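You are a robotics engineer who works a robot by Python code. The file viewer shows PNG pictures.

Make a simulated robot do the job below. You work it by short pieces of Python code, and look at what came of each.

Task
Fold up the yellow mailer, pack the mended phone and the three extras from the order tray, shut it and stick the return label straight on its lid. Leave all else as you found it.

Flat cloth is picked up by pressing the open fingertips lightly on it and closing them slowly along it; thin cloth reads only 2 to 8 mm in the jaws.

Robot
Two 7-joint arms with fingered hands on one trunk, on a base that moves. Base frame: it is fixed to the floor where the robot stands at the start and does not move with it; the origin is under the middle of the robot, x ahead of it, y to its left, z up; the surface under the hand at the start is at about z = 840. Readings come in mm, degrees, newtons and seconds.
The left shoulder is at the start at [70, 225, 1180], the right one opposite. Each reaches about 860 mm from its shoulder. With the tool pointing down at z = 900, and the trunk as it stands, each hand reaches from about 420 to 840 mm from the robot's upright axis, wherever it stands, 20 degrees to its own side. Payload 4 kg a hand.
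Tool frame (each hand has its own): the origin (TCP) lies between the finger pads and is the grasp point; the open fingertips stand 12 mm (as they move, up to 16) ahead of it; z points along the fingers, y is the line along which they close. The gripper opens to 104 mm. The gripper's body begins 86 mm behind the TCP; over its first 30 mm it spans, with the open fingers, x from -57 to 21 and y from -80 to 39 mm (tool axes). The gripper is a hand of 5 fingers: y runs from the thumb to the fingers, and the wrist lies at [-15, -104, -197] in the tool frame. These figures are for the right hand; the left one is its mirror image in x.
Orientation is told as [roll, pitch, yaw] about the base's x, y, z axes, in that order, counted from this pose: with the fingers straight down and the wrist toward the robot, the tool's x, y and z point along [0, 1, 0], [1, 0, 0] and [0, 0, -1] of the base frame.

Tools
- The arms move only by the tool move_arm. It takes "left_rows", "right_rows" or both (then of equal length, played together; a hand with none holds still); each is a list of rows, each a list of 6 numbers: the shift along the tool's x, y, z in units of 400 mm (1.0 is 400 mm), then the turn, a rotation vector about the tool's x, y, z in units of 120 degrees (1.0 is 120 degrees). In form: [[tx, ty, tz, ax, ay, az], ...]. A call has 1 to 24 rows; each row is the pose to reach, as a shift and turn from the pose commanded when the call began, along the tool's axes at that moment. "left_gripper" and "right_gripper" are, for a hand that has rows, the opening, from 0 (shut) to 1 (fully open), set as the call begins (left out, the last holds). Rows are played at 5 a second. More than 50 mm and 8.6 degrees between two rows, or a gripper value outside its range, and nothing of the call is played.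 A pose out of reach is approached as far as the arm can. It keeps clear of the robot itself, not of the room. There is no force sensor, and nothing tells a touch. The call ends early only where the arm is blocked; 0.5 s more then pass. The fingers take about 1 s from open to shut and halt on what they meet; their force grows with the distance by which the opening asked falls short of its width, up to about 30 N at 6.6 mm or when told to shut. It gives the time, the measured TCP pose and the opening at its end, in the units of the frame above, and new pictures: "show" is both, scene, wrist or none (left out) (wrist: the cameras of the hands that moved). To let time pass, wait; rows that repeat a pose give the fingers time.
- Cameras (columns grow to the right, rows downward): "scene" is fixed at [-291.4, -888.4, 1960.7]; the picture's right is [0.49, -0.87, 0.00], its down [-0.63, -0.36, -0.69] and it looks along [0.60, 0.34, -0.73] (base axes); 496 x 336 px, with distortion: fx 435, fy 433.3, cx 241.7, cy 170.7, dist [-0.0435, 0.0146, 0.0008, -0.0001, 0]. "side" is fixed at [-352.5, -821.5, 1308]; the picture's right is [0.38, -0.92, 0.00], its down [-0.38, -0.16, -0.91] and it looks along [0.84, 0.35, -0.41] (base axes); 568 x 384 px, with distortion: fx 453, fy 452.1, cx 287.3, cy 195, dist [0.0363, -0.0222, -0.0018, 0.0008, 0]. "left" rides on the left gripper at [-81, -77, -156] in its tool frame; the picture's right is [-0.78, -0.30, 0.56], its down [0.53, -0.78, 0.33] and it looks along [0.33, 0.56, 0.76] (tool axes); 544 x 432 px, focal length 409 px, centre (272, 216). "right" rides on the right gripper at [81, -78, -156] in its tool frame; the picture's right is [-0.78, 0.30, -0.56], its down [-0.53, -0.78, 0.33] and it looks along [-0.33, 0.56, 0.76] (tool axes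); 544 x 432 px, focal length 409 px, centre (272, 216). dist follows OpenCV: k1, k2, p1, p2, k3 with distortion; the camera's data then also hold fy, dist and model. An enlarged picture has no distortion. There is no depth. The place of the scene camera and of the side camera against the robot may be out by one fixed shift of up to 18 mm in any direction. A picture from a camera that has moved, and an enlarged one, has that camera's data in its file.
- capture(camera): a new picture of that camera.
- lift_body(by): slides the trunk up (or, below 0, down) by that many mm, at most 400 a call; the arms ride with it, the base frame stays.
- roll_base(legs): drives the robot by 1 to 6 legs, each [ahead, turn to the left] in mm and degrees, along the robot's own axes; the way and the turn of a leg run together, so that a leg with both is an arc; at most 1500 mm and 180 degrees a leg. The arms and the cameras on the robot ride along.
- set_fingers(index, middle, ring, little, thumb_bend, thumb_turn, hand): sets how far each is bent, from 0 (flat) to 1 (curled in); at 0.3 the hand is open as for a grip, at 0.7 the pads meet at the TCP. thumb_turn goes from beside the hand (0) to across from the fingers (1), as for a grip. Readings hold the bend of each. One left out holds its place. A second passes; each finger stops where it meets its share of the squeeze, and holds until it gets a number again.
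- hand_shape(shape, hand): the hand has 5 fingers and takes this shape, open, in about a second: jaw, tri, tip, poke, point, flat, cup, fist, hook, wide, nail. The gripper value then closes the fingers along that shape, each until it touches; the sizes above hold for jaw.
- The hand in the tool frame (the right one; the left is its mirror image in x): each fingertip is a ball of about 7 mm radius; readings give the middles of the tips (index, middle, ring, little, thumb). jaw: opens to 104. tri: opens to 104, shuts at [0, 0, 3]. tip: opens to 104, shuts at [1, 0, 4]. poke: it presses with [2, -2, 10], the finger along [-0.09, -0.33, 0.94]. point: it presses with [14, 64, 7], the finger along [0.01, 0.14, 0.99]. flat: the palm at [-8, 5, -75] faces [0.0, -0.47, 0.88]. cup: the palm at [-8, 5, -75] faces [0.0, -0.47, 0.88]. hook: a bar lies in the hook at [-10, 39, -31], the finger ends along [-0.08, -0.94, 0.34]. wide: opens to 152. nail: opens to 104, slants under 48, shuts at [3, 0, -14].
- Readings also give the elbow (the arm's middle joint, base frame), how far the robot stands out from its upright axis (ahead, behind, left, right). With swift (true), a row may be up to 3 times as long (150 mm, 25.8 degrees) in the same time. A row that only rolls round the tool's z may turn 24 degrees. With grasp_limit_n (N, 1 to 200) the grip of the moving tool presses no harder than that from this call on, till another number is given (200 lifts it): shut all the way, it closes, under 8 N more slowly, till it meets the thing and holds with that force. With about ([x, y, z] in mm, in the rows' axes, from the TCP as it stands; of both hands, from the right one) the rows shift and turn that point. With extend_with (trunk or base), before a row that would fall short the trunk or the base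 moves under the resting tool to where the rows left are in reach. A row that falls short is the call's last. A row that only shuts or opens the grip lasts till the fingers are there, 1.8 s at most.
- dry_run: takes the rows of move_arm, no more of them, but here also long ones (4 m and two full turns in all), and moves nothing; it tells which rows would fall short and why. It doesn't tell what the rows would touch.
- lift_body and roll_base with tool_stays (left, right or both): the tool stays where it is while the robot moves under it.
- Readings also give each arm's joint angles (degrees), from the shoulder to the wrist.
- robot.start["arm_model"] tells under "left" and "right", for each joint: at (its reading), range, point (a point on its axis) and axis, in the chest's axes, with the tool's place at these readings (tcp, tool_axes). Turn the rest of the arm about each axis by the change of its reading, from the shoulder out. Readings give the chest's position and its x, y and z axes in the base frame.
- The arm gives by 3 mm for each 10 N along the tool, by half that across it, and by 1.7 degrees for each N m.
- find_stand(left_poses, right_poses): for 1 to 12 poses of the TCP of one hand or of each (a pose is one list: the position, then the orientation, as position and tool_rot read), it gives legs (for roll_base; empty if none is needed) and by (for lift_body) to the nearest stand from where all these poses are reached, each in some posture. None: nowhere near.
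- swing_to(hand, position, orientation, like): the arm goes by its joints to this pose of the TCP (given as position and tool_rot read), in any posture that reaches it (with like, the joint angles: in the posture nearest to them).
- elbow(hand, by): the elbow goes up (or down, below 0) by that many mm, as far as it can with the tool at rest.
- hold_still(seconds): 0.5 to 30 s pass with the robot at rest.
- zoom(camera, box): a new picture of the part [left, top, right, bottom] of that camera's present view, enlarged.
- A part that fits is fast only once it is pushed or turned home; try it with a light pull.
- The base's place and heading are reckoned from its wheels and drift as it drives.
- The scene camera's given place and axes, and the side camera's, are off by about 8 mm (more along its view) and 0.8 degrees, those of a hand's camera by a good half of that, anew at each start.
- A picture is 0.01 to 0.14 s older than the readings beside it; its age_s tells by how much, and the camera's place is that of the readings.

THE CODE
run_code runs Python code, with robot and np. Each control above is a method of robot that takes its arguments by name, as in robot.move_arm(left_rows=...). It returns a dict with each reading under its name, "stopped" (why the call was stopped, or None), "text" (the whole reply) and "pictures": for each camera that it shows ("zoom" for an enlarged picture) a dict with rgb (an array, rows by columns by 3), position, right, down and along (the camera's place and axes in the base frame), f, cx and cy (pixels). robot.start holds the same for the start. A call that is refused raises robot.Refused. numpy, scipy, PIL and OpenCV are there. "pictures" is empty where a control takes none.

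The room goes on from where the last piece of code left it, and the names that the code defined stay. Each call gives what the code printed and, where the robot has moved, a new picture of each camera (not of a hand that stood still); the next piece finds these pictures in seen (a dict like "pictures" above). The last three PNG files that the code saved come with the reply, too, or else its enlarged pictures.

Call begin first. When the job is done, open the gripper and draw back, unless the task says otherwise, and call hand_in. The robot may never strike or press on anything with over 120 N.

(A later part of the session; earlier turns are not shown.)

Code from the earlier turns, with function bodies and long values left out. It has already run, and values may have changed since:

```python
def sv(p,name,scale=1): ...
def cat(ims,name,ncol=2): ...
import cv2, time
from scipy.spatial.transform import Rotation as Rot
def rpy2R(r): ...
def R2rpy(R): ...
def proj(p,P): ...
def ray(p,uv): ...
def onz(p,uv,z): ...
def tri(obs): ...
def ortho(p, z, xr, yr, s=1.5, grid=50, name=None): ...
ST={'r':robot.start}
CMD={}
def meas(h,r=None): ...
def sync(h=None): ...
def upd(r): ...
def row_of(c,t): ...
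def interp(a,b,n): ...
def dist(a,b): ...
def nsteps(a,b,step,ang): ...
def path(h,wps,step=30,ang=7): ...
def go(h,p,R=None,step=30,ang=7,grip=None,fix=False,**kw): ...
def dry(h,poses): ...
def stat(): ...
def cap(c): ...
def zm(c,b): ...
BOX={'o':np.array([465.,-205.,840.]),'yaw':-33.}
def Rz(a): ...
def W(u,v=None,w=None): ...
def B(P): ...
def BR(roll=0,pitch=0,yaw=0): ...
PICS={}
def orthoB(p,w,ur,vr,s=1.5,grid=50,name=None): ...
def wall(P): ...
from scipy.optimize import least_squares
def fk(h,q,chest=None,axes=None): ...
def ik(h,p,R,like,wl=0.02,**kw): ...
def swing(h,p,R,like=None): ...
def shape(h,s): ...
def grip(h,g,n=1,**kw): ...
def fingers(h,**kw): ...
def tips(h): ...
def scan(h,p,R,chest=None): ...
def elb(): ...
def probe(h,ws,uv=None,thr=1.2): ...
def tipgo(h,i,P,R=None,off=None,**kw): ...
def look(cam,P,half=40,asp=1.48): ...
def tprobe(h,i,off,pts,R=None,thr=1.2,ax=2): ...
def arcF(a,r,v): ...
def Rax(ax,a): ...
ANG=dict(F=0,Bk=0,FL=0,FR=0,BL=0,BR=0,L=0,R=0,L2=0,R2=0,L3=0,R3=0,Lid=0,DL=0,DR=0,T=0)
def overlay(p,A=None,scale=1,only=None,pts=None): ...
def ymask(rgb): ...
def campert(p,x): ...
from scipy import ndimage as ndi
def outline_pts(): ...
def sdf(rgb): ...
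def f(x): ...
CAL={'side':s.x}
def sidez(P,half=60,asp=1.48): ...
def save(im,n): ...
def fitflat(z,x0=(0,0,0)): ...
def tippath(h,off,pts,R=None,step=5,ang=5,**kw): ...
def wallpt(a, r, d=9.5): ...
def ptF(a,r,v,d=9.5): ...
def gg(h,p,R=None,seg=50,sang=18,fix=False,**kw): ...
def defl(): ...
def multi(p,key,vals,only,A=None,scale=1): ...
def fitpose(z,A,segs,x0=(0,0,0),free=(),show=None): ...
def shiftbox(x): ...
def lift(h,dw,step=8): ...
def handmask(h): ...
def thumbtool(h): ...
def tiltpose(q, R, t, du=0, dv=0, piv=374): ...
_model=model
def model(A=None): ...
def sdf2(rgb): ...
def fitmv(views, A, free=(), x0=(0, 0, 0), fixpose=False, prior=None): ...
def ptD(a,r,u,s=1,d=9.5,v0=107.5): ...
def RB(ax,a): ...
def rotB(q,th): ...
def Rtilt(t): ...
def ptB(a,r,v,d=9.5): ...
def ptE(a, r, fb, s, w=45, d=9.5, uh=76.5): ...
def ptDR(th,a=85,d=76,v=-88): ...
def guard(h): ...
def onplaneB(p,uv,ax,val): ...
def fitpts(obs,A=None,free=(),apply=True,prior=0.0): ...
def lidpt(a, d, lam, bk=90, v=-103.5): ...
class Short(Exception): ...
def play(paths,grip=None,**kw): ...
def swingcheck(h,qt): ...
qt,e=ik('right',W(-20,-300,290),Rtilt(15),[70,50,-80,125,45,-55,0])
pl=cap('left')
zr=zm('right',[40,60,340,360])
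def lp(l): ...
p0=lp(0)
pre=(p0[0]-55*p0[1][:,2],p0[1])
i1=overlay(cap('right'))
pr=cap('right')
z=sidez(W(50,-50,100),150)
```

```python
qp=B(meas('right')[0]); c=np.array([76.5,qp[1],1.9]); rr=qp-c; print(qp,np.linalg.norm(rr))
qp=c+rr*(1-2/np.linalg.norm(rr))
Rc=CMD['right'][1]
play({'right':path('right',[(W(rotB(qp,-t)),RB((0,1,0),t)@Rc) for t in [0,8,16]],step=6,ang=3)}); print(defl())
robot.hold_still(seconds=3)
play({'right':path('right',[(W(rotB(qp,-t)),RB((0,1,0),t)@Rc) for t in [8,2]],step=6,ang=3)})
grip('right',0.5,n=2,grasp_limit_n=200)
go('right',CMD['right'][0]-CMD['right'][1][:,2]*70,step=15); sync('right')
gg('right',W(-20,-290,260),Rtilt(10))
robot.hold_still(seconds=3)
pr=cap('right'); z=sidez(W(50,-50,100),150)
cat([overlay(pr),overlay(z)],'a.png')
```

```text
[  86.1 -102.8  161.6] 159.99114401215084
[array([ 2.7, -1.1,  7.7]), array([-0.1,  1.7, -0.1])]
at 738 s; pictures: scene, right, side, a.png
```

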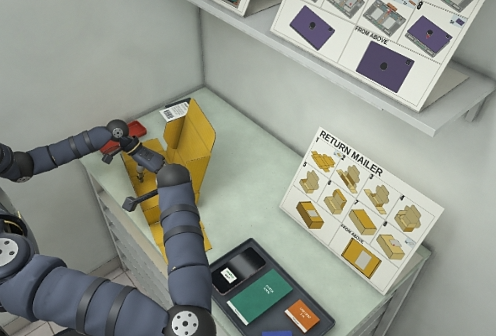

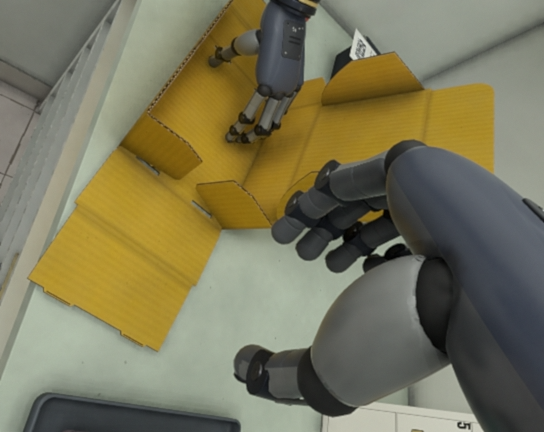

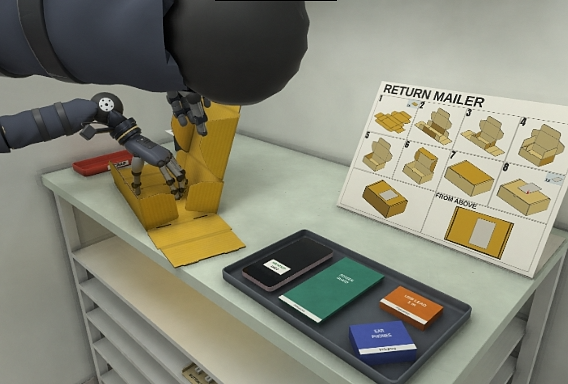

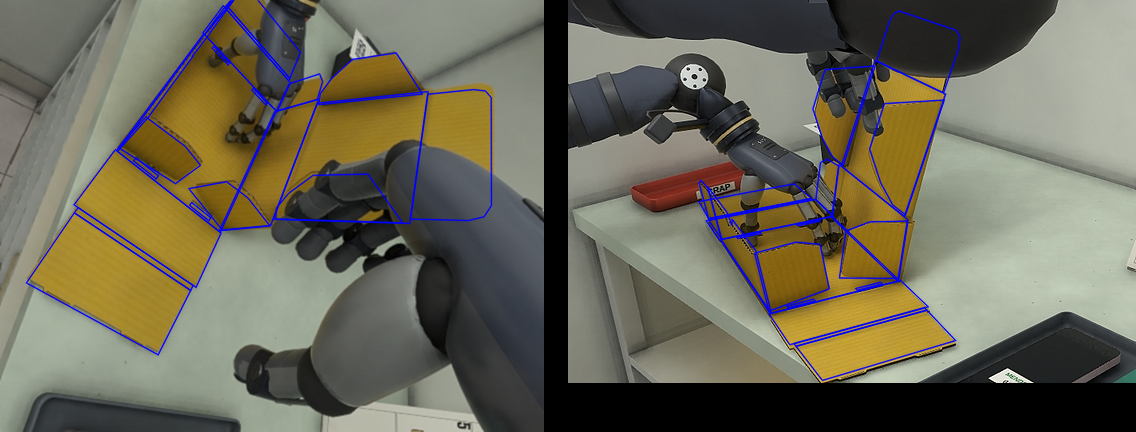

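```python
fitpts([(pr,('Bk',1),(274,228)),(pr,('Lid',2),(432,88)),(pr,('DL',4),(395,51)),(pr,('base',3),(221,229)),(pr,('base',0),(119,148)),(pr,('BL',2),(324,78)),(pr,('R3',1),(29,279)),(pr,('R3',2),(158,350)),(pr,('BR',2),(235,181))],free=['Bk','Lid'])
print('tray',B(onz(pr,(40,393),860)),B(onz(pr,(230,414),860)),'edge',B(onz(pr,(0,378),840)),B(onz(pr,(128,0),840)))
THR=thumbtool('right')
lift('left',20); sync('left'); gg('left',W(-15,30,110),BR(yaw=-50),seg=30); grip('left',0.6)
gg('right',W(-130,-275,120),BR(0,-18,15))
gg('left',W(-35,-113,115),BR(yaw=-90),seg=40,fix=True); print(elb())
cat([overlay(cap('left')),overlay(cap('right'))],'a.png')
```

```text
fit [ 2.5  4.6 -0.9 72.1 -1.2] res [[0.3, -1.0], [-2.8, 0.7], [-1.7, 0.9], [0.8, 1.7], [0.9, -0.7], [-1.1, -0.4], [-0.2, -2.4], [0.4, 0.7], [-0.1, 0.8]]
tray [ -13.9 -354.5   20. ] [ 171.7 -302.4   20. ] edge [ -41.7 -355.1    0. ] [-171.4   54.7    0. ]
right [[10.6, 86.3, -16.8], [-9.3, 60.3, -7.6], [-28.6, 46.5, -10.7], [-44.6, 36.1, -25.7], [1.4, -31.0, -14.3]] [0.11, 0.31, 0.42, 0.51, 0.39, 1.0]
right off by [11.6 -1.  10. ] 6.6 [56.1, 57.3, -80.9, 144.1, 21.5, -66.4, 52.3]
[]
Traceback (most recent call last):
  File "code82", line 6, in <module>
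    gg('right',W(-130,-275,120),BR(0,-18,15))
    ~~^^^^^^^^^^^^^^^^^^^^^^^^^^^^^^^^^^^^^^^
  File "code28", line 16, in gg
    if not go(h,t[0],t[1],**kw): return False
           ~~^^^^^^^^^^^^^^^^^^
  File "code5", line 55, in go
    ok=play({h:path(h,[(p,R)],step,ang)},grip={h:grip} if grip is not None else None,**kw)
  File "code76", line 22, in play
    raise Short()
Short
at 750 s; pictures: scene, right, left, side
```

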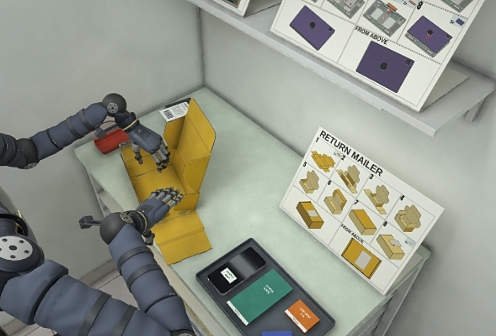

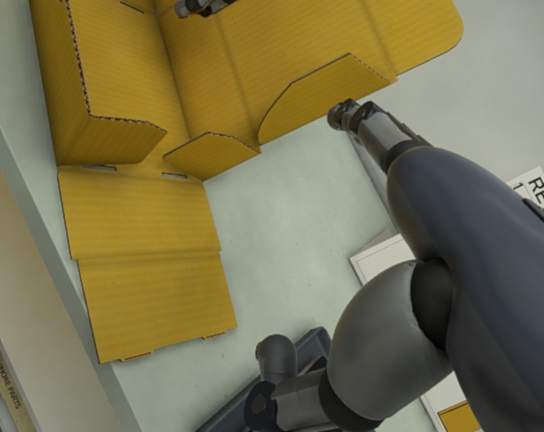

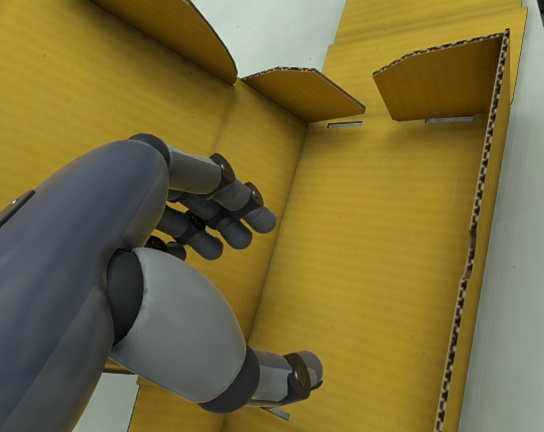

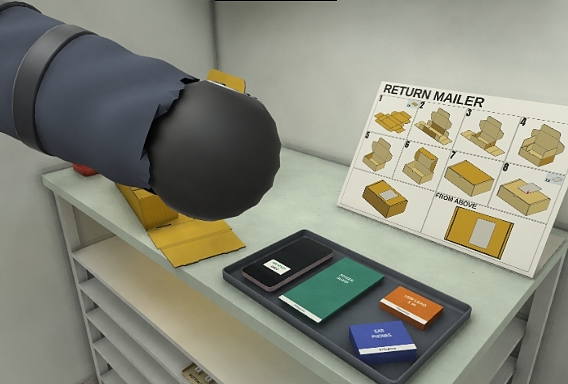

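```python
sync('right')
def thumbtool2(h):
    shape(h,'nail'); grip(h,0.45,n=2); fingers(h,index=0.97,middle=0.97,ring=0.97,little=0.97); robot.hold_still(seconds=1); r=upd(robot.hold_still(seconds=0.5))
    print(h,r[h+'_fingertips'],r[h+'_bend']); return np.array(r[h+'_fingertips'][4])
Rr=BR(0,-18,75)
gg('right',W(-40,-310,150),BR(0,-18,55))
THR=thumbtool2('right')
gg('right',W(-35,-305,70)-Rr@THR,Rr,fix=True)
gg('left',W(-35,-113,115),BR(yaw=-90),seg=40,fix=True); print(elb())
cat([overlay(cap('left')),overlay(cap('right'))],'a.png')
```

```text
right [[4.3, -10.1, -53.3], [-8.9, -10.0, -53.0], [-23.6, -12.9, -57.2], [-35.2, -12.0, -63.3], [1.0, -30.9, -14.2]] [0.97, 0.97, 0.97, 0.97, 0.39, 1.0]
234
at 764 s; pictures: scene, right, left, side, a.png
```

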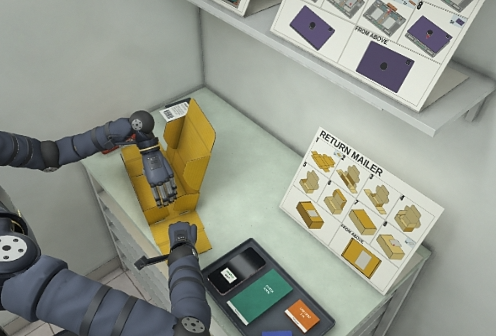

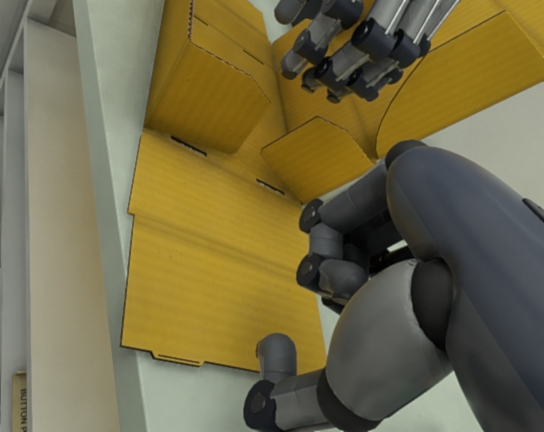

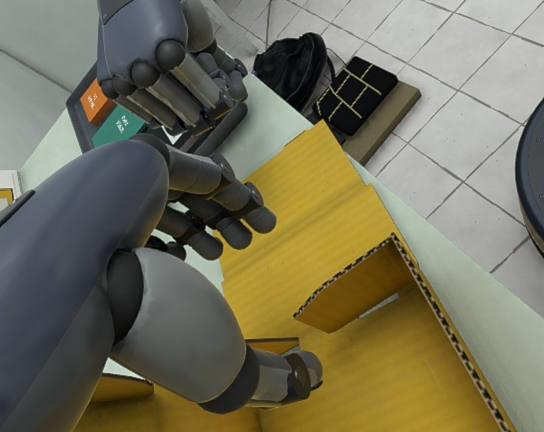

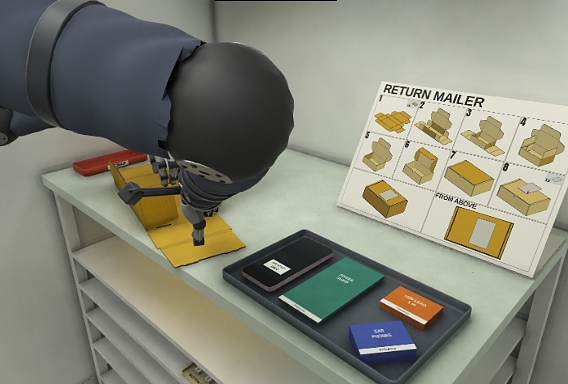

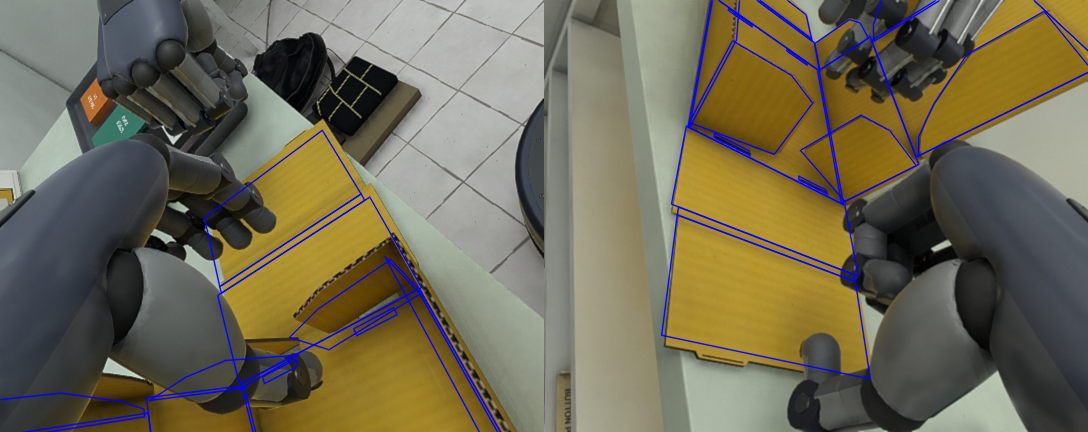

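```python
ims=[]
for h in ['left','right']:
    p=cap(h); T=tips(h); print(h,proj(p,T).round(1), 'cam in tool',meas(h)[1].T@(p['position']-meas(h)[0]))
    zz=zm(h,[190,160,390,410] if h=='left' else [180,190,380,430])
    im=np.array(zz['rgb']).astype(np.uint8).copy()
    for t in T:
        c=proj(zz,t)-0.5; rad=7.3*zz['f']/((t-zz['position'])@zz['along'])
        cv2.circle(im,(int(c[0]*16),int(c[1]*16)),int(rad*16),(255,0,0),1,cv2.LINE_AA,4)
    ims.append(im)
cat(ims,'a.png')
```

```text
left [[264.7 225.7]
 [239.6 243.6]
 [212.5 255.7]
 [174.7 260.6]
 [304.1 381.8]] cam in tool [ -81.9  -76.2 -155.4]
right [[334.8 279.4]
 [361.1 297.3]
 [397.  321.6]
 [432.7 331.6]
 [262.8 350.4]] cam in tool [  80.   -78.2 -156.4]
at 764 s; pictures: a.png
```

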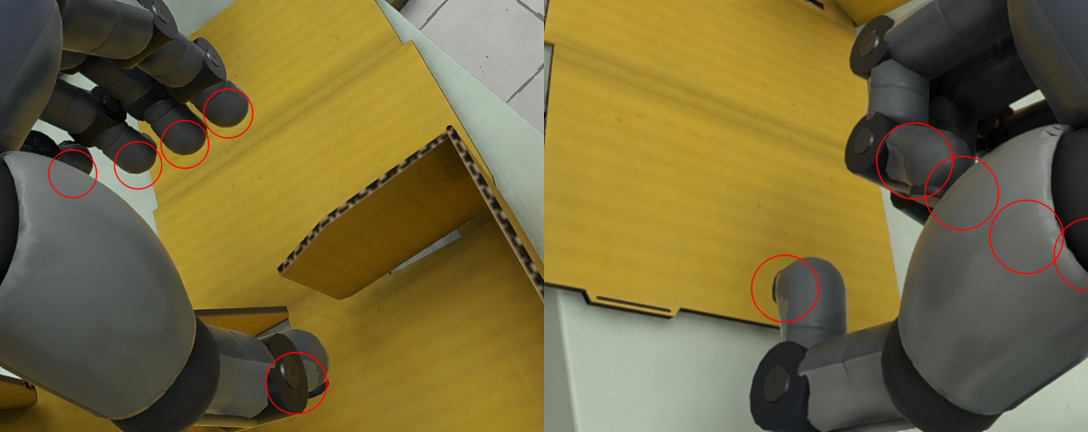

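```python
def camfix(p,x):
    Rc=np.c_[p['right'],p['down'],p['along']]; Rn=Rc@Rot.from_rotvec(np.radians(x[3:6])).as_matrix(); q=dict(p)
    q['position']=np.array(p['position'])+Rc@x[:3]; q['right'],q['down'],q['along']=Rn.T; return q
zl=zm('left',[190,160,390,410]); zr=zm('right',[180,190,380,430]); TL=tips('left'); TR=tips('right')
tipobs={'left':[(zl,TL[0],(227,104)),(zl,TL[1],(181,135)),(zl,TL[2],(135,152)),(zl,TL[4],(300,358))],'right':[(zr,TR[4],(268,290))]}
def toolpt(p,h,t):
    # tool point seen in a stored picture, by the nominal mount
    s=1 if h=='right' else -1
    Rt=np.array([[-0.7756,s*0.2971,-s*0.5568],[-s*0.5363,-0.7755,0.3333],[-s*0.3328,0.5572,0.7608]])
    return np.array(p['position'])+np.c_[p['right'],p['down'],p['along']]@(Rt@(np.array(t)-[81*s,-78,-156]))
save(np.concatenate([cv2.resize(np.array(PICS['r1']['rgb'])[150:260,260:400],None,fx=4,fy=4,interpolation=cv2.INTER_CUBIC),cv2.resize(np.array(PICS['l1']['rgb'])[150:260,150:290],None,fx=4,fy=4,interpolation=cv2.INTER_CUBIC)],1),'a.png')
for t in [[6.2,58.7,3.2],[-10.8,59.1,3.6],[-27.7,59.3,0]]:
    print((proj(PICS['r1'],toolpt(PICS['r1'],'right',t))-[260,150])*4,(proj(PICS['l1'],toolpt(PICS['l1'],'left',[-t[0],t[1],t[2]]))-[150,150])*4+[560,0])
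```

```text
[121.6 169.4] [974.6 169.6]
[213.3 236. ] [882.9 236.2]
[318.5 290.9] [777.7 291.1]
at 764 s; pictures: a.png
```

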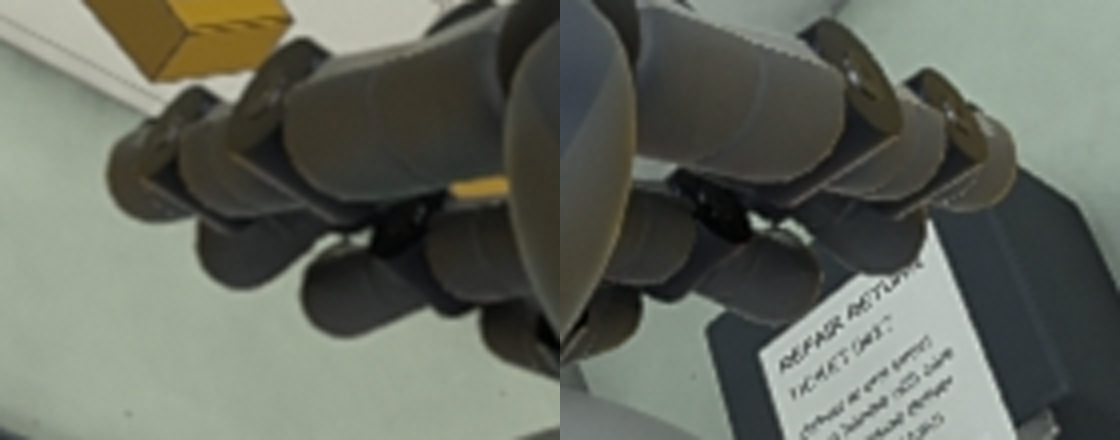

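```python
for t,ur,ul in zip([[6.2,58.7,3.2],[-10.8,59.1,3.6],[-27.7,59.3,0]],[(157,172),(245,240),(350,289)],[(968,163),(877,226),(775,277)]):
    tipobs['right'].append((PICS['r1'],toolpt(PICS['r1'],'right',t),np.array(ur)/4+[260,150]))
    tipobs['left'].append((PICS['l1'],toolpt(PICS['l1'],'left',[-t[0],t[1],t[2]]),(np.array(ul)-[560,0])/4+[150,150]))
M0=_model({k:0 for k in ANG}); 
segs={'F':[1,4],'T':[0,3,6],'FL':[1,2,3],'FR':[1,2,3],'BL':[1,2,3],'BR':[1,2,3],'DL':[3,4],'DR':[3,4],'L3':[0,2],'R3':[0,2]}
P0=np.concatenate([M0[n][i]+(M0[n][(i+1)%len(M0[n])]-M0[n][i])*np.linspace(0.12,0.88,8)[:,None] for n,ii in segs.items() for i in ii])
o0=np.array([465.,-205.,840.])+Rz(-33)@[2.5,-10.5,0]
V=[]
for k in ['l0','l1','r1','r2','r3']:
    p=PICS[k]; h='left' if k[0]=='l' else 'right'; D=sdf2(p['rgb']); uv=proj(p,o0+P0@Rz(-33.2).T).astype(int)
    hm=ndi.binary_erosion(handmask(h),iterations=10,border_value=1)
    ok=np.array([8<u<536 and 8<v<424 and hm[v,u] and abs(D[v,u])<9 for u,v in uv]); V.append((p,h,D,ok)); print(k,ok.sum())
def f(x):
    c={'left':x[:6],'right':x[6:12]}; out=[]
    Pw=o0+[x[12],x[13],x[15]]+(P0*[1+x[16]/300,1+x[17]/300,1])@Rz(-33.2+x[14]).T
    for i,(p,h,D,ok) in enumerate(V):
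        q=camfix(p,c[h]+np.r_[x[18+3*i:21+3*i],0,0,0]); uv=proj(q,Pw[ok])-0.5
        out.append(ndi.map_coordinates(D,[uv[:,1],uv[:,0]],order=1,mode='nearest')/2)
    for h in c:
        for p,X,uv in tipobs[h]:
            out.append((proj(camfix(p,c[h]),X)-uv)*409/p['f']/1.5)
    out+= [x[:3]/4,x[3:6]/0.5,x[6:9]/4,x[9:12]/0.5,[x[15]/0.7],x[16:18]/1.0,x[18:]/0.8]
    return np.concatenate(out)
s=least_squares(f,np.zeros(33),loss='soft_l1'); np.set_printoptions(precision=2); print(s.x, np.std(s.fun)); 
CAL['left']=s.x[:6]; CAL['right']=s.x[6:12]
for h in ['left','right']: print([ (proj(camfix(p,CAL[h]),X)-uv)*409/p['f'] for p,X,uv in tipobs[h]])
np.set_printoptions(precision=1)
def cap(c):
    p=robot.capture(camera=c)['pictures'][c]
    return camfix(p,CAL[c]) if c in('left','right') else (campert(p,CAL[c]) if c in CAL else p)
def zc(c,b):
    p=zm(c,b); return camfix(p,CAL[c]) if c in('left','right') else (campert(p,CAL[c]) if c in CAL else p)
def look(cam,P,half=40,asp=1.26):
    p=cap(cam); c=proj(p,P); b=[c[0]-half,c[1]-half/asp,c[0]+half,c[1]+half/asp]
    Wd,Ht=p['rgb'].shape[1],p['rgb'].shape[0]
    dx=max(0,-b[0])-max(0,b[2]-Wd); dy=max(0,-b[1])-max(0,b[3]-Ht)
    return zc(cam,[b[0]+dx,b[1]+dy,b[2]+dx,b[3]+dy])
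pl=cap('left'); pr=cap('right')
fitpts([(pr,('R3',1),(122,344)),(pr,('R',1),(129,212)),(pr,('base',0),(143,129)),(pr,('base',3),(303,204)),(pr,('Bk',1),(375,163)),(pr,('BR',1),(262,151)),(pl,('R3',1),(323,120)),(pl,('R',1),(372,184)),(pl,('F',1),(392,237)),(pl,('FR',2),(296,316)),(pr,('F',1),(189,40))],free=['Bk','F','FR','BR'])
cat([overlay(pl),overlay(pr)],'a.png')
```

```text
l0 56
l1 64
r1 69
r2 49
r3 70
[ 2.16  2.9  -3.36  0.07 -0.34  0.15 -5.68 -0.52 -1.74 -0.06  0.15 -0.12 -0.68  4.23 -0.22 -0.15 -0.36 -1.83  0.12  0.05 -0.01 -0.45 -0.3   0.15  0.79 -0.26
 -0.22 -0.36  0.72 -0.08 -0.21  0.04  0.08] 0.4052944579182213
[array([-0.79,  0.37]), array([1.22, 0.25]), array([1.3 , 2.42]), array([-5.03,  5.08]), array([ 0.38, -2.67]), array([ 0.69, -1.82]), array([ 0.39, -0.93])]
[array([-2.01, -1.28]), array([0.31, 0.14]), array([ 0.75, -0.32]), array([0.42, 1.08])]
fit [-8.9 -4.   1.2 70.  84.3 94.3 91.6] res [[-0.2, 0.1], [-0.6, -2.2], [-0.3, -0.7], [-2.9, 0.2], [1.5, 2.0], [-2.2, 0.2], [-0.7, 1.8], [-1.0, 0.6], [-0.7, -1.7], [-0.6, 0.3], [0.3, -1.3]]
at 764 s; pictures: a.png
```

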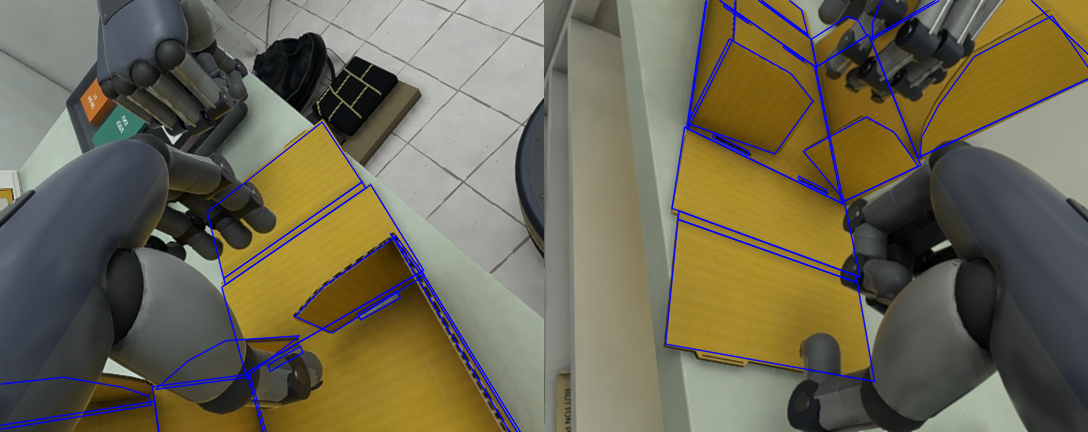

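```python
zs=sidez(W(0,-100,30),120); PICS['sidecal']=zs
go('left',W(-38,-113,115),BR(yaw=-90),fix=True); go('left',W(-38,-113,50),step=12)
grip('left',0.0,n=3,grasp_limit_n=15)
go('left',W(-38,-113,67),step=4)
Rr=BR(0,-18,75)
tipgo('right',4,W(-12,-300,45),Rr,off=THR,fix=True)
cat([overlay(cap('right')),overlay(sidez(W(0,-200,30),80))],'a.png')
```

```text
at 772 s; pictures: scene, right, left, side, a.png
```

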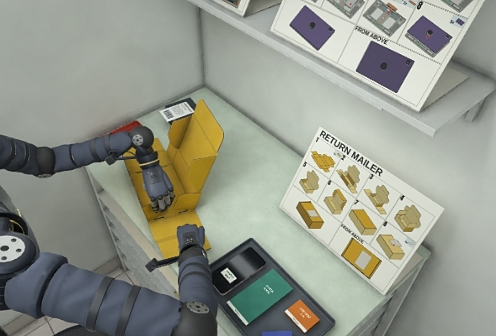

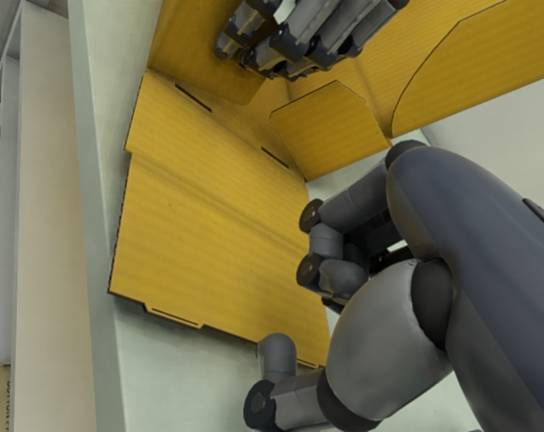

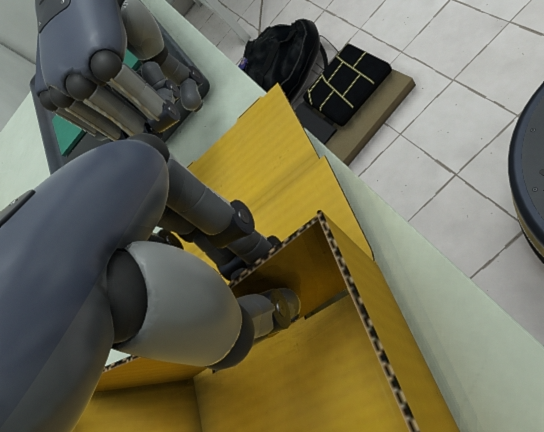

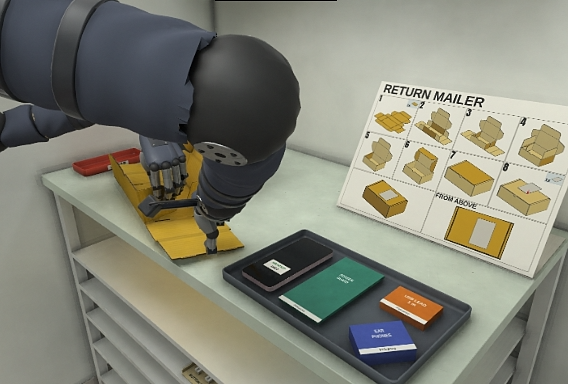

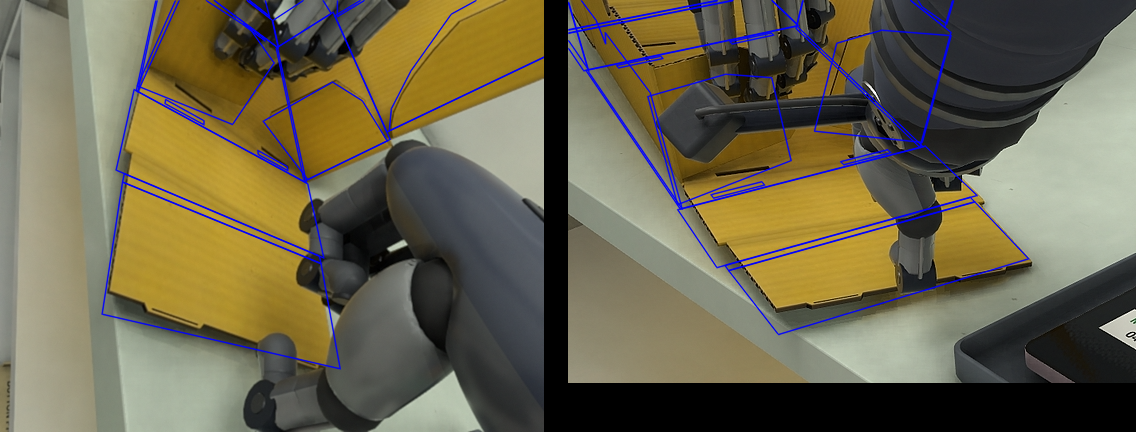

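```python
go('left',W(-33,-113,79),RB((0,1,0),6)@BR(yaw=-90),step=4,ang=2)
tipgo('right',4,W(-62,-300,45),Rr,off=THR); tipgo('right',4,W(-60,-298,12.5),Rr,off=THR,fix=True,step=10)
p1=cap('right')
tippath('right',THR,[(-54,-268,12)],step=4); print(defl())
cat([p1['rgb'],cap('right')['rgb'],sidez(W(-20,-230,30),50)['rgb']],'a.png')
```

```text
[array([ 0.5, -0.5, -1. ]), array([ 0.4, -0.7, -2.1])]
at 780 s; pictures: scene, right, left, side, a.png
```

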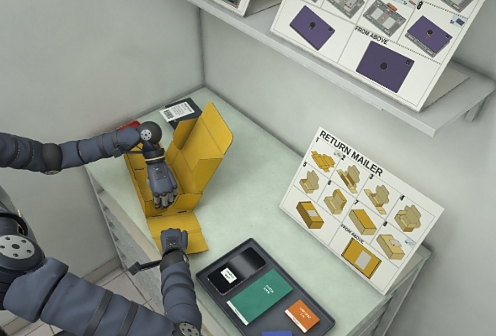

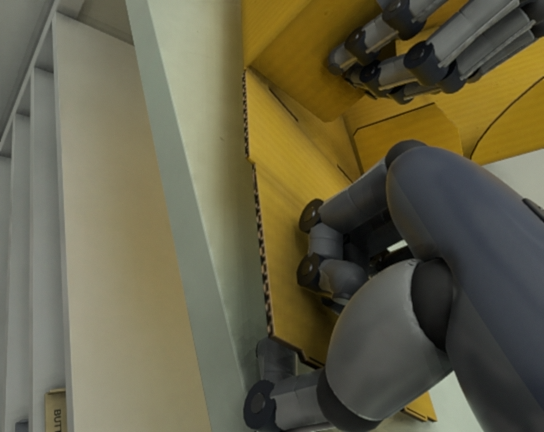

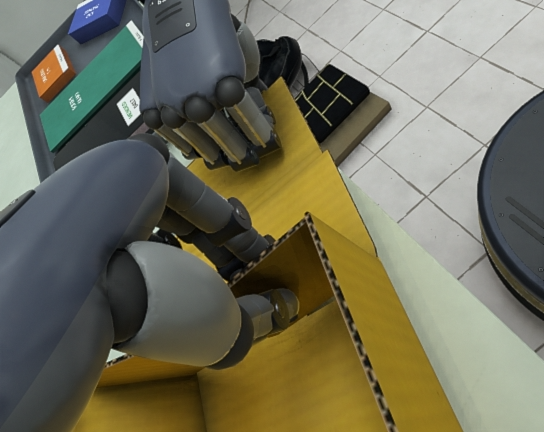

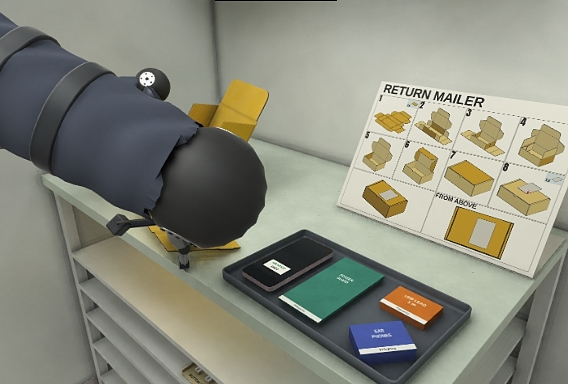

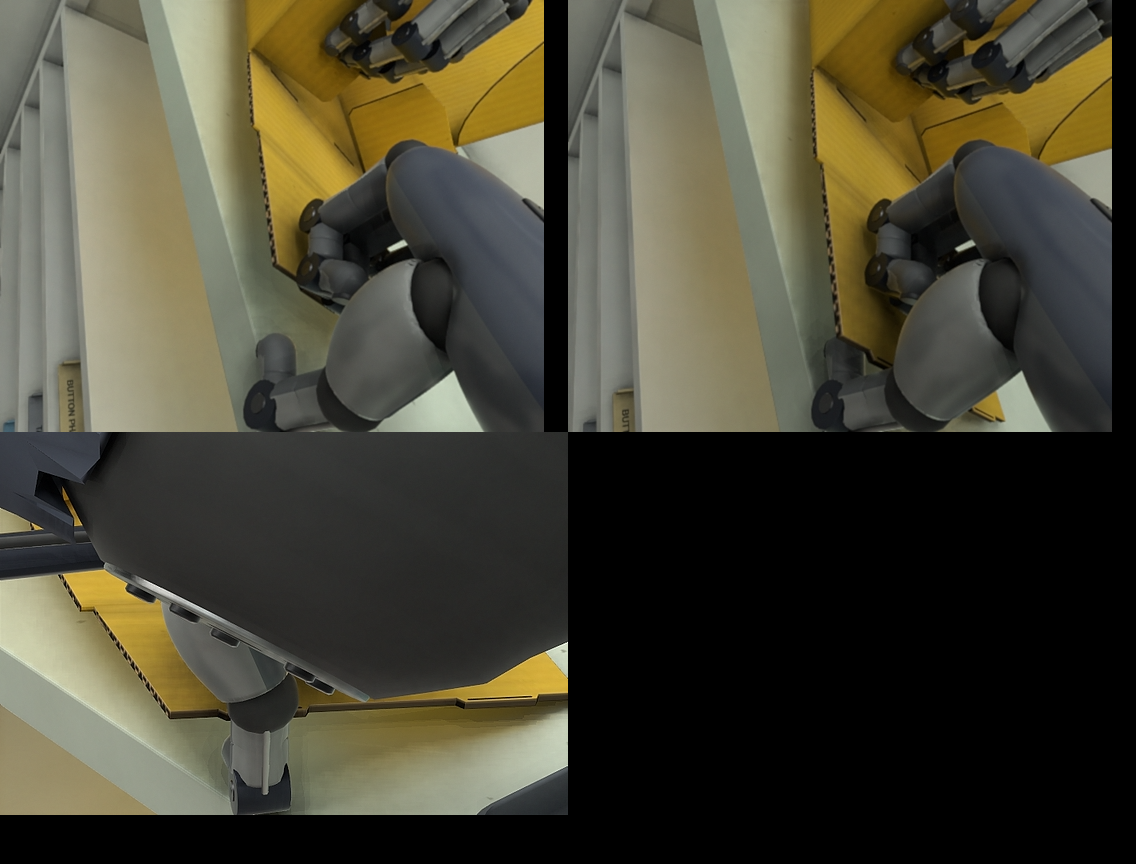

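```python
go('left',W(-37,-113,58),BR(yaw=-90),step=4,ang=2)
grip('left',0.62,n=2,grasp_limit_n=200)
go('left',W(-22,-107,50),step=8); go('left',W(-22,-107,28),step=6,fix=True)
for w in [20,14,8,4]:
    go('left',W(-22,-107,w),step=3); print(w,defl())
print(B(tips('left')),B(tips('right'))[4])
ANG.update(R2=14)
pr=cap('right'); pl=cap('left')
cat([overlay(pl),overlay(pr)],'a.png')
```

```text
20 [array([-0.3,  0.4, -1.5]), array([ 0.4, -0.7, -2.3])]
14 [array([1. , 0.5, 1.4]), array([-0.1, -0.7, -2.2])]
8 [array([0.8, 0.7, 7.3]), array([-1.7, -0.3, -0.2])]
4 [array([ 0.4, -0.1,  9.7]), array([-2.1, -0.4,  0.1])]
[[ -27.7 -146.3   11.3]
 [  -9.9 -146.1   10.1]
 [   6.2 -146.7   14.1]
 [  20.1 -144.5   25.5]
 [ -21.1  -65.5   11.6]] [ -56.1 -268.4   11.9]
at 789 s; pictures: scene, left, side, a.png
```

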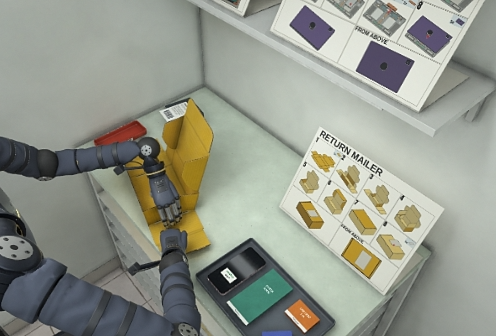

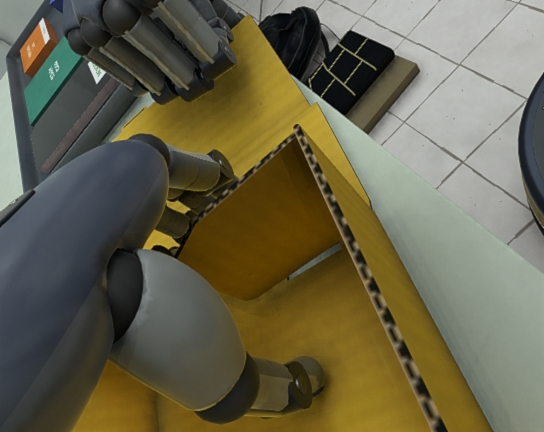

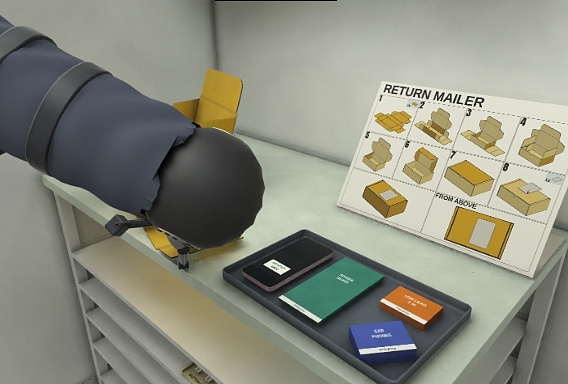

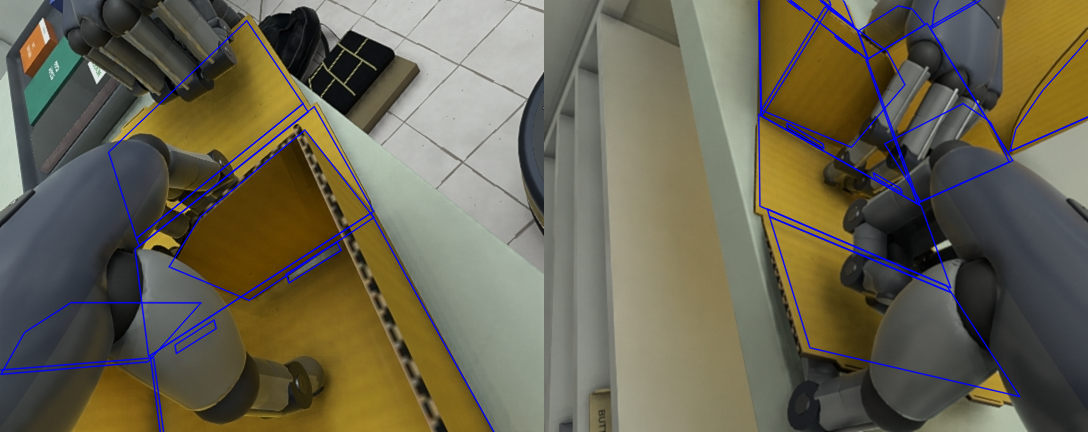

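```python
shiftbox([-1.5,-2,0])
for a in [25,40,55,70]:
    q=ptD(a,70,-48,-1,v0=196.5); tippath('right',THR,[q],step=5); print(a,B(tips('right'))[4]-q,defl())
pr=cap('right'); pl=cap('left')
cat([overlay(pl,dict(R2=68),only=['R','R2','R3']),overlay(pr,dict(R2=68),only=['R','R2','R3']),look('right',W(-73,-198,8),50)['rgb']],'a.png')
```

```text
25 [ 0.4 -1.  -2.7] [array([ 0.2,  0. , 11.1]), array([ 0.6, -0.2, -2. ])]
40 [ 1.6 -3.1 -2.6] [array([ 0.6,  0.2, 11.2]), array([ 1.8, -2.3, -2. ])]
55 [ 1.  -1.2 -0.5] [array([ 0.7,  0.2, 11.1]), array([ 1.2, -0.4,  0.2])]
70 [ 1.5 -2.2 -2.3] [array([ 1.6,  0.1, 10.4]), array([ 1.6, -1.5, -1.7])]
at 794 s; pictures: scene, right, left, side, a.png
```

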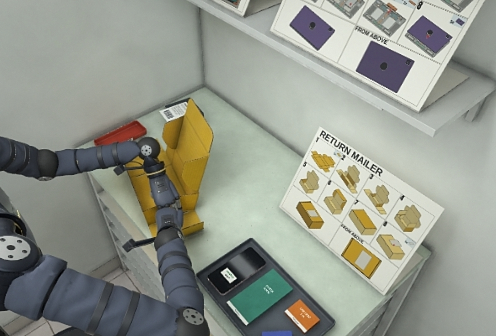

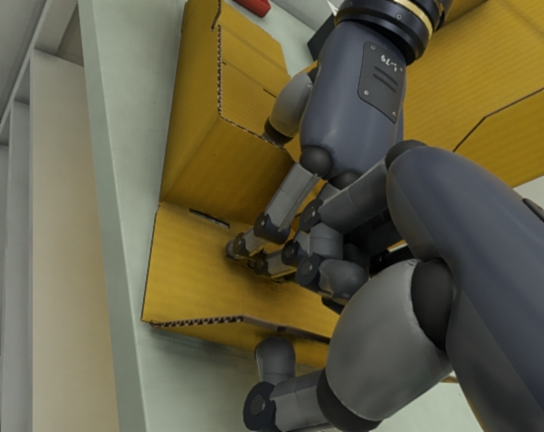

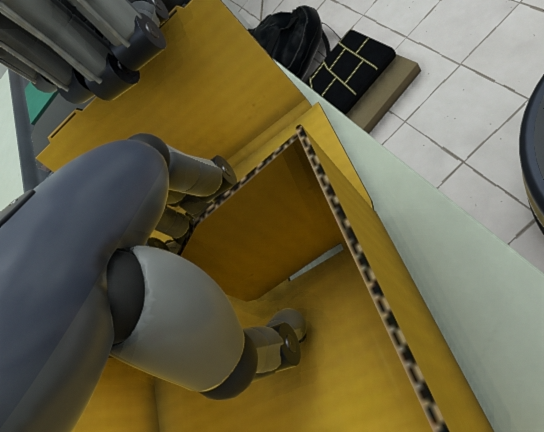

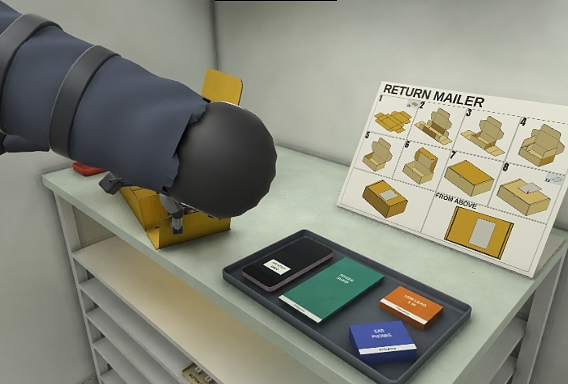

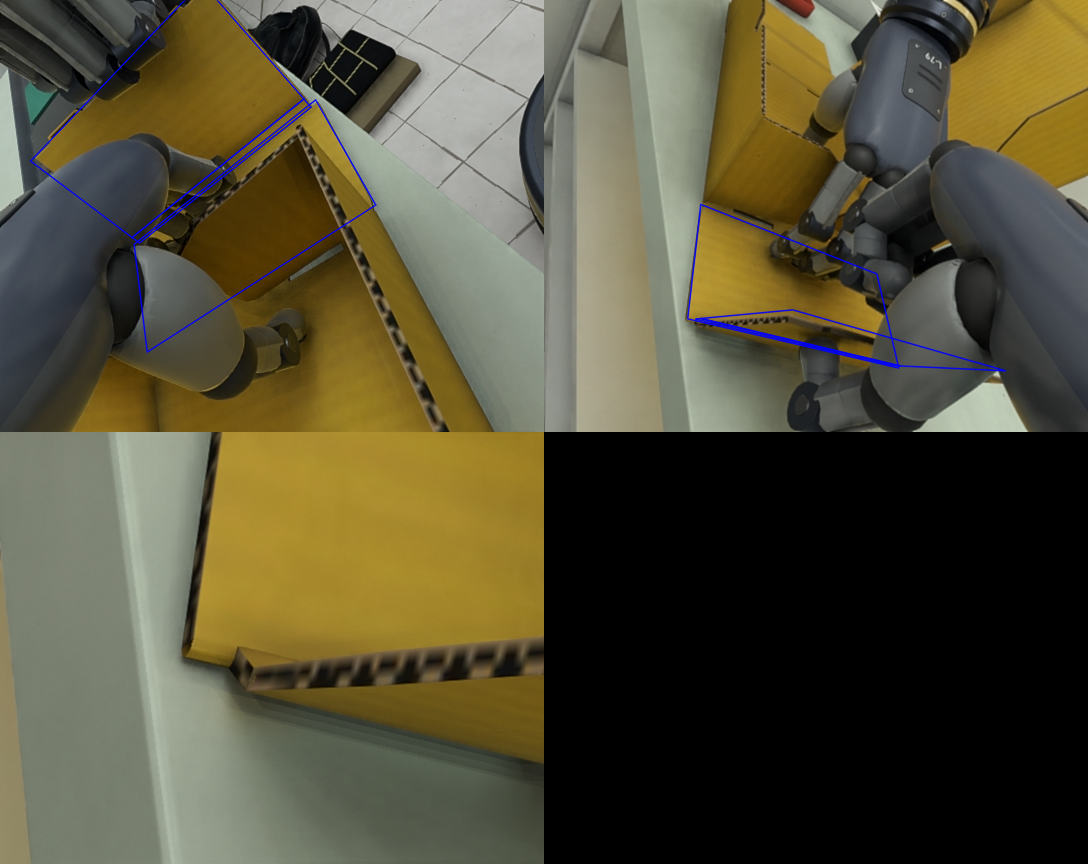

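```python
robot.hold_still(seconds=2)
go('left',W(-22,-107,30),step=4); sync('left'); grip('left',0.6)
go('left',W(-22,-100,112),step=15); gg('left',W(-18,-5,112),BR(yaw=-75),seg=40); grip('left',0.9)
gg('left',W(-12,-5,24),BR(yaw=-75),seg=45,fix=True); go('left',W(-12,-5,7),step=4); print(defl(),elb())
ANG.update(R2=32,R3=32)
pr=cap('right'); pl=cap('left')
cat([overlay(pl),overlay(pr)],'a.png')
```

```text
[array([0.3, 0.2, 6.6]), array([ 3.7, -0.2, -0.5])] 197
at 807 s; pictures: scene, left, side, a.png
```

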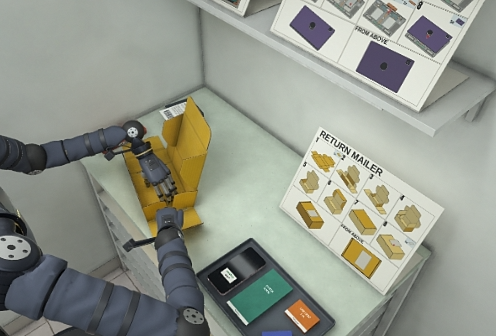

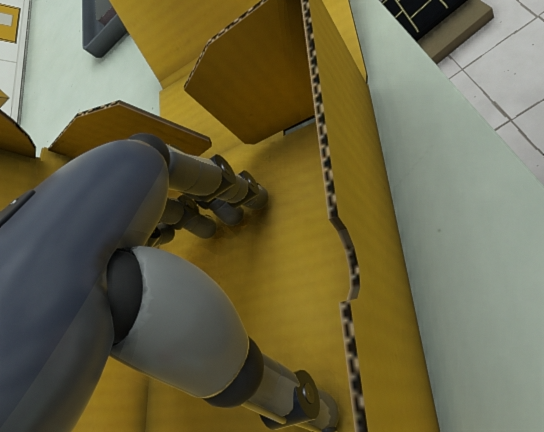

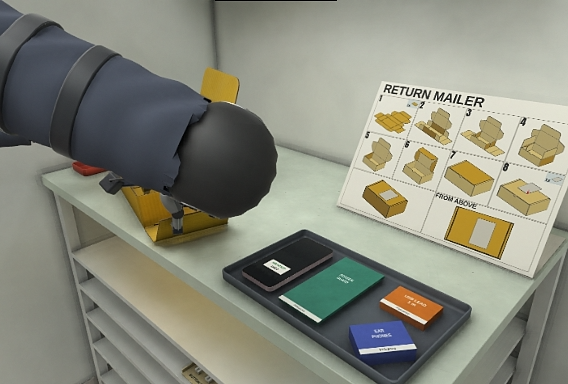

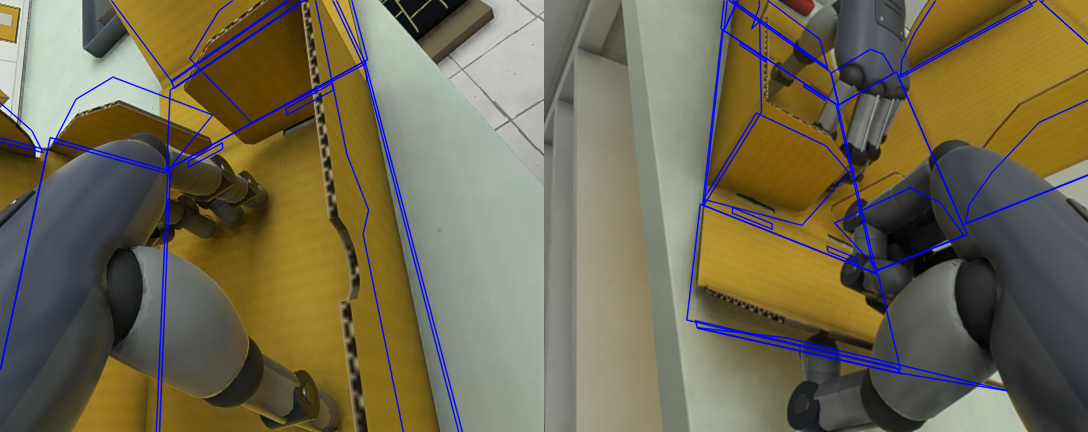

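```python
_m1=model
def model(A=None):
    A={**ANG,**(A or {})}
    for n in 'LR':
        if A.get(n+'H') is not None: A[n+'2']=A[n+'3']=A[n+'H']/2
    return _m1(A)
ANG['RH']=55
fitpts([(pr,('R3',1),(236,316)),(pr,('R',1),(154,285)),(pr,('base',0),(161,183)),(pr,('F',1),(222,97)),(pr,('Bk',1),(420,215)),(pl,('Bk',1),(47,155)),(pl,('BR',2),(118,101)),(pl,('FR',2),(185,88)),(pl,('FR',1),(249,141)),(pl,('base',0),(366,80)),(pl,('R3',0),(165,86)),(pl,('F',2),(331,217)),(pl,('F',4),(345,301))][:10]+[(pl,('F',2),(331,217)),(pl,('F',4),(345,301))],free=['Bk','F','FR','BR','RH','R'])
cat([overlay(pl),overlay(pr)],'a.png')
```

```text
fit [ 4.  15.7 -1.  73.3 86.4 91.4 92.  52.6  3.6] res [[1.6, 0.4], [-1.1, 0.2], [1.7, 2.4], [1.4, 0.4], [-2.6, 2.7], [-0.5, -0.8], [-0.0, -0.0], [0.6, -1.7], [1.9, 1.2], [0.9, 3.1], [1.0, 0.1], [0.9, 1.8]]
at 807 s; pictures: a.png
```

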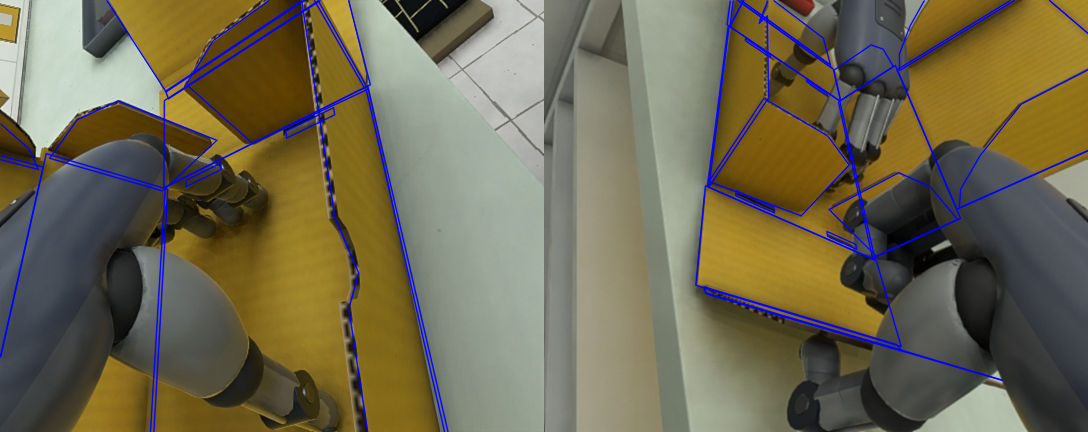

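```python
import inspect
stat()
print(BOX, ANG)
p=robot.capture(camera='scene')['pictures']['scene']
q=robot.capture(camera='side')['pictures']['side']
from PIL import Image
Image.fromarray(p['rgb']).resize((992,672),Image.LANCZOS).save('s1.png')
Image.fromarray(q['rgb']).resize((1136,768),Image.LANCZOS).save('s2.png')
```

```text
left [420.7, -178.0, 853.6] [0.4, -0.8, -110.5] w 92.7 j [28.1, 22.7, -27.1, 77.8, 66.6, -80.9, -70.3] elb [235.7, 116.2, 1037.0] err [0.3 0.  6.6]
right [291.0, -322.0, 900.1] [0.4, -18.2, 39.5] w 29.4 j [56.3, 46.6, -95.5, 108.8, 36.4, -16.6, 24.1] elb [-33.6, -635.9, 1166.5] err [ 2.9 -2.3 -0.5]
base [-112.1, -111.8, -22.2] chest [-112.8, -114.5, 1302.0] t 807.2
{'o': array([ 445.3, -170.3,  840. ]), 'yaw': np.float64(-36.22169139903569)} {'F': np.float64(86.35432953153719), 'Bk': np.float64(73.29360520545548), 'FL': 0, 'FR': np.float64(91.4179129592228), 'BL': 0, 'BR': np.float64(92.01136839094282), 'L': 0, 'R': np.float64(3.591088427410628), 'L2': 0, 'R2': 32, 'L3': 0, 'R3': 32, 'Lid': np.float64(-1.2163685642438233), 'DL': 97, 'DR': 92, 'T': 0, 'tilt': 0, 'roll': 0, 'dw': 0, 'piv': 1, 'RH': np.float64(52.6423447548974)}
at 807 s; pictures: s1.png, s2.png
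```

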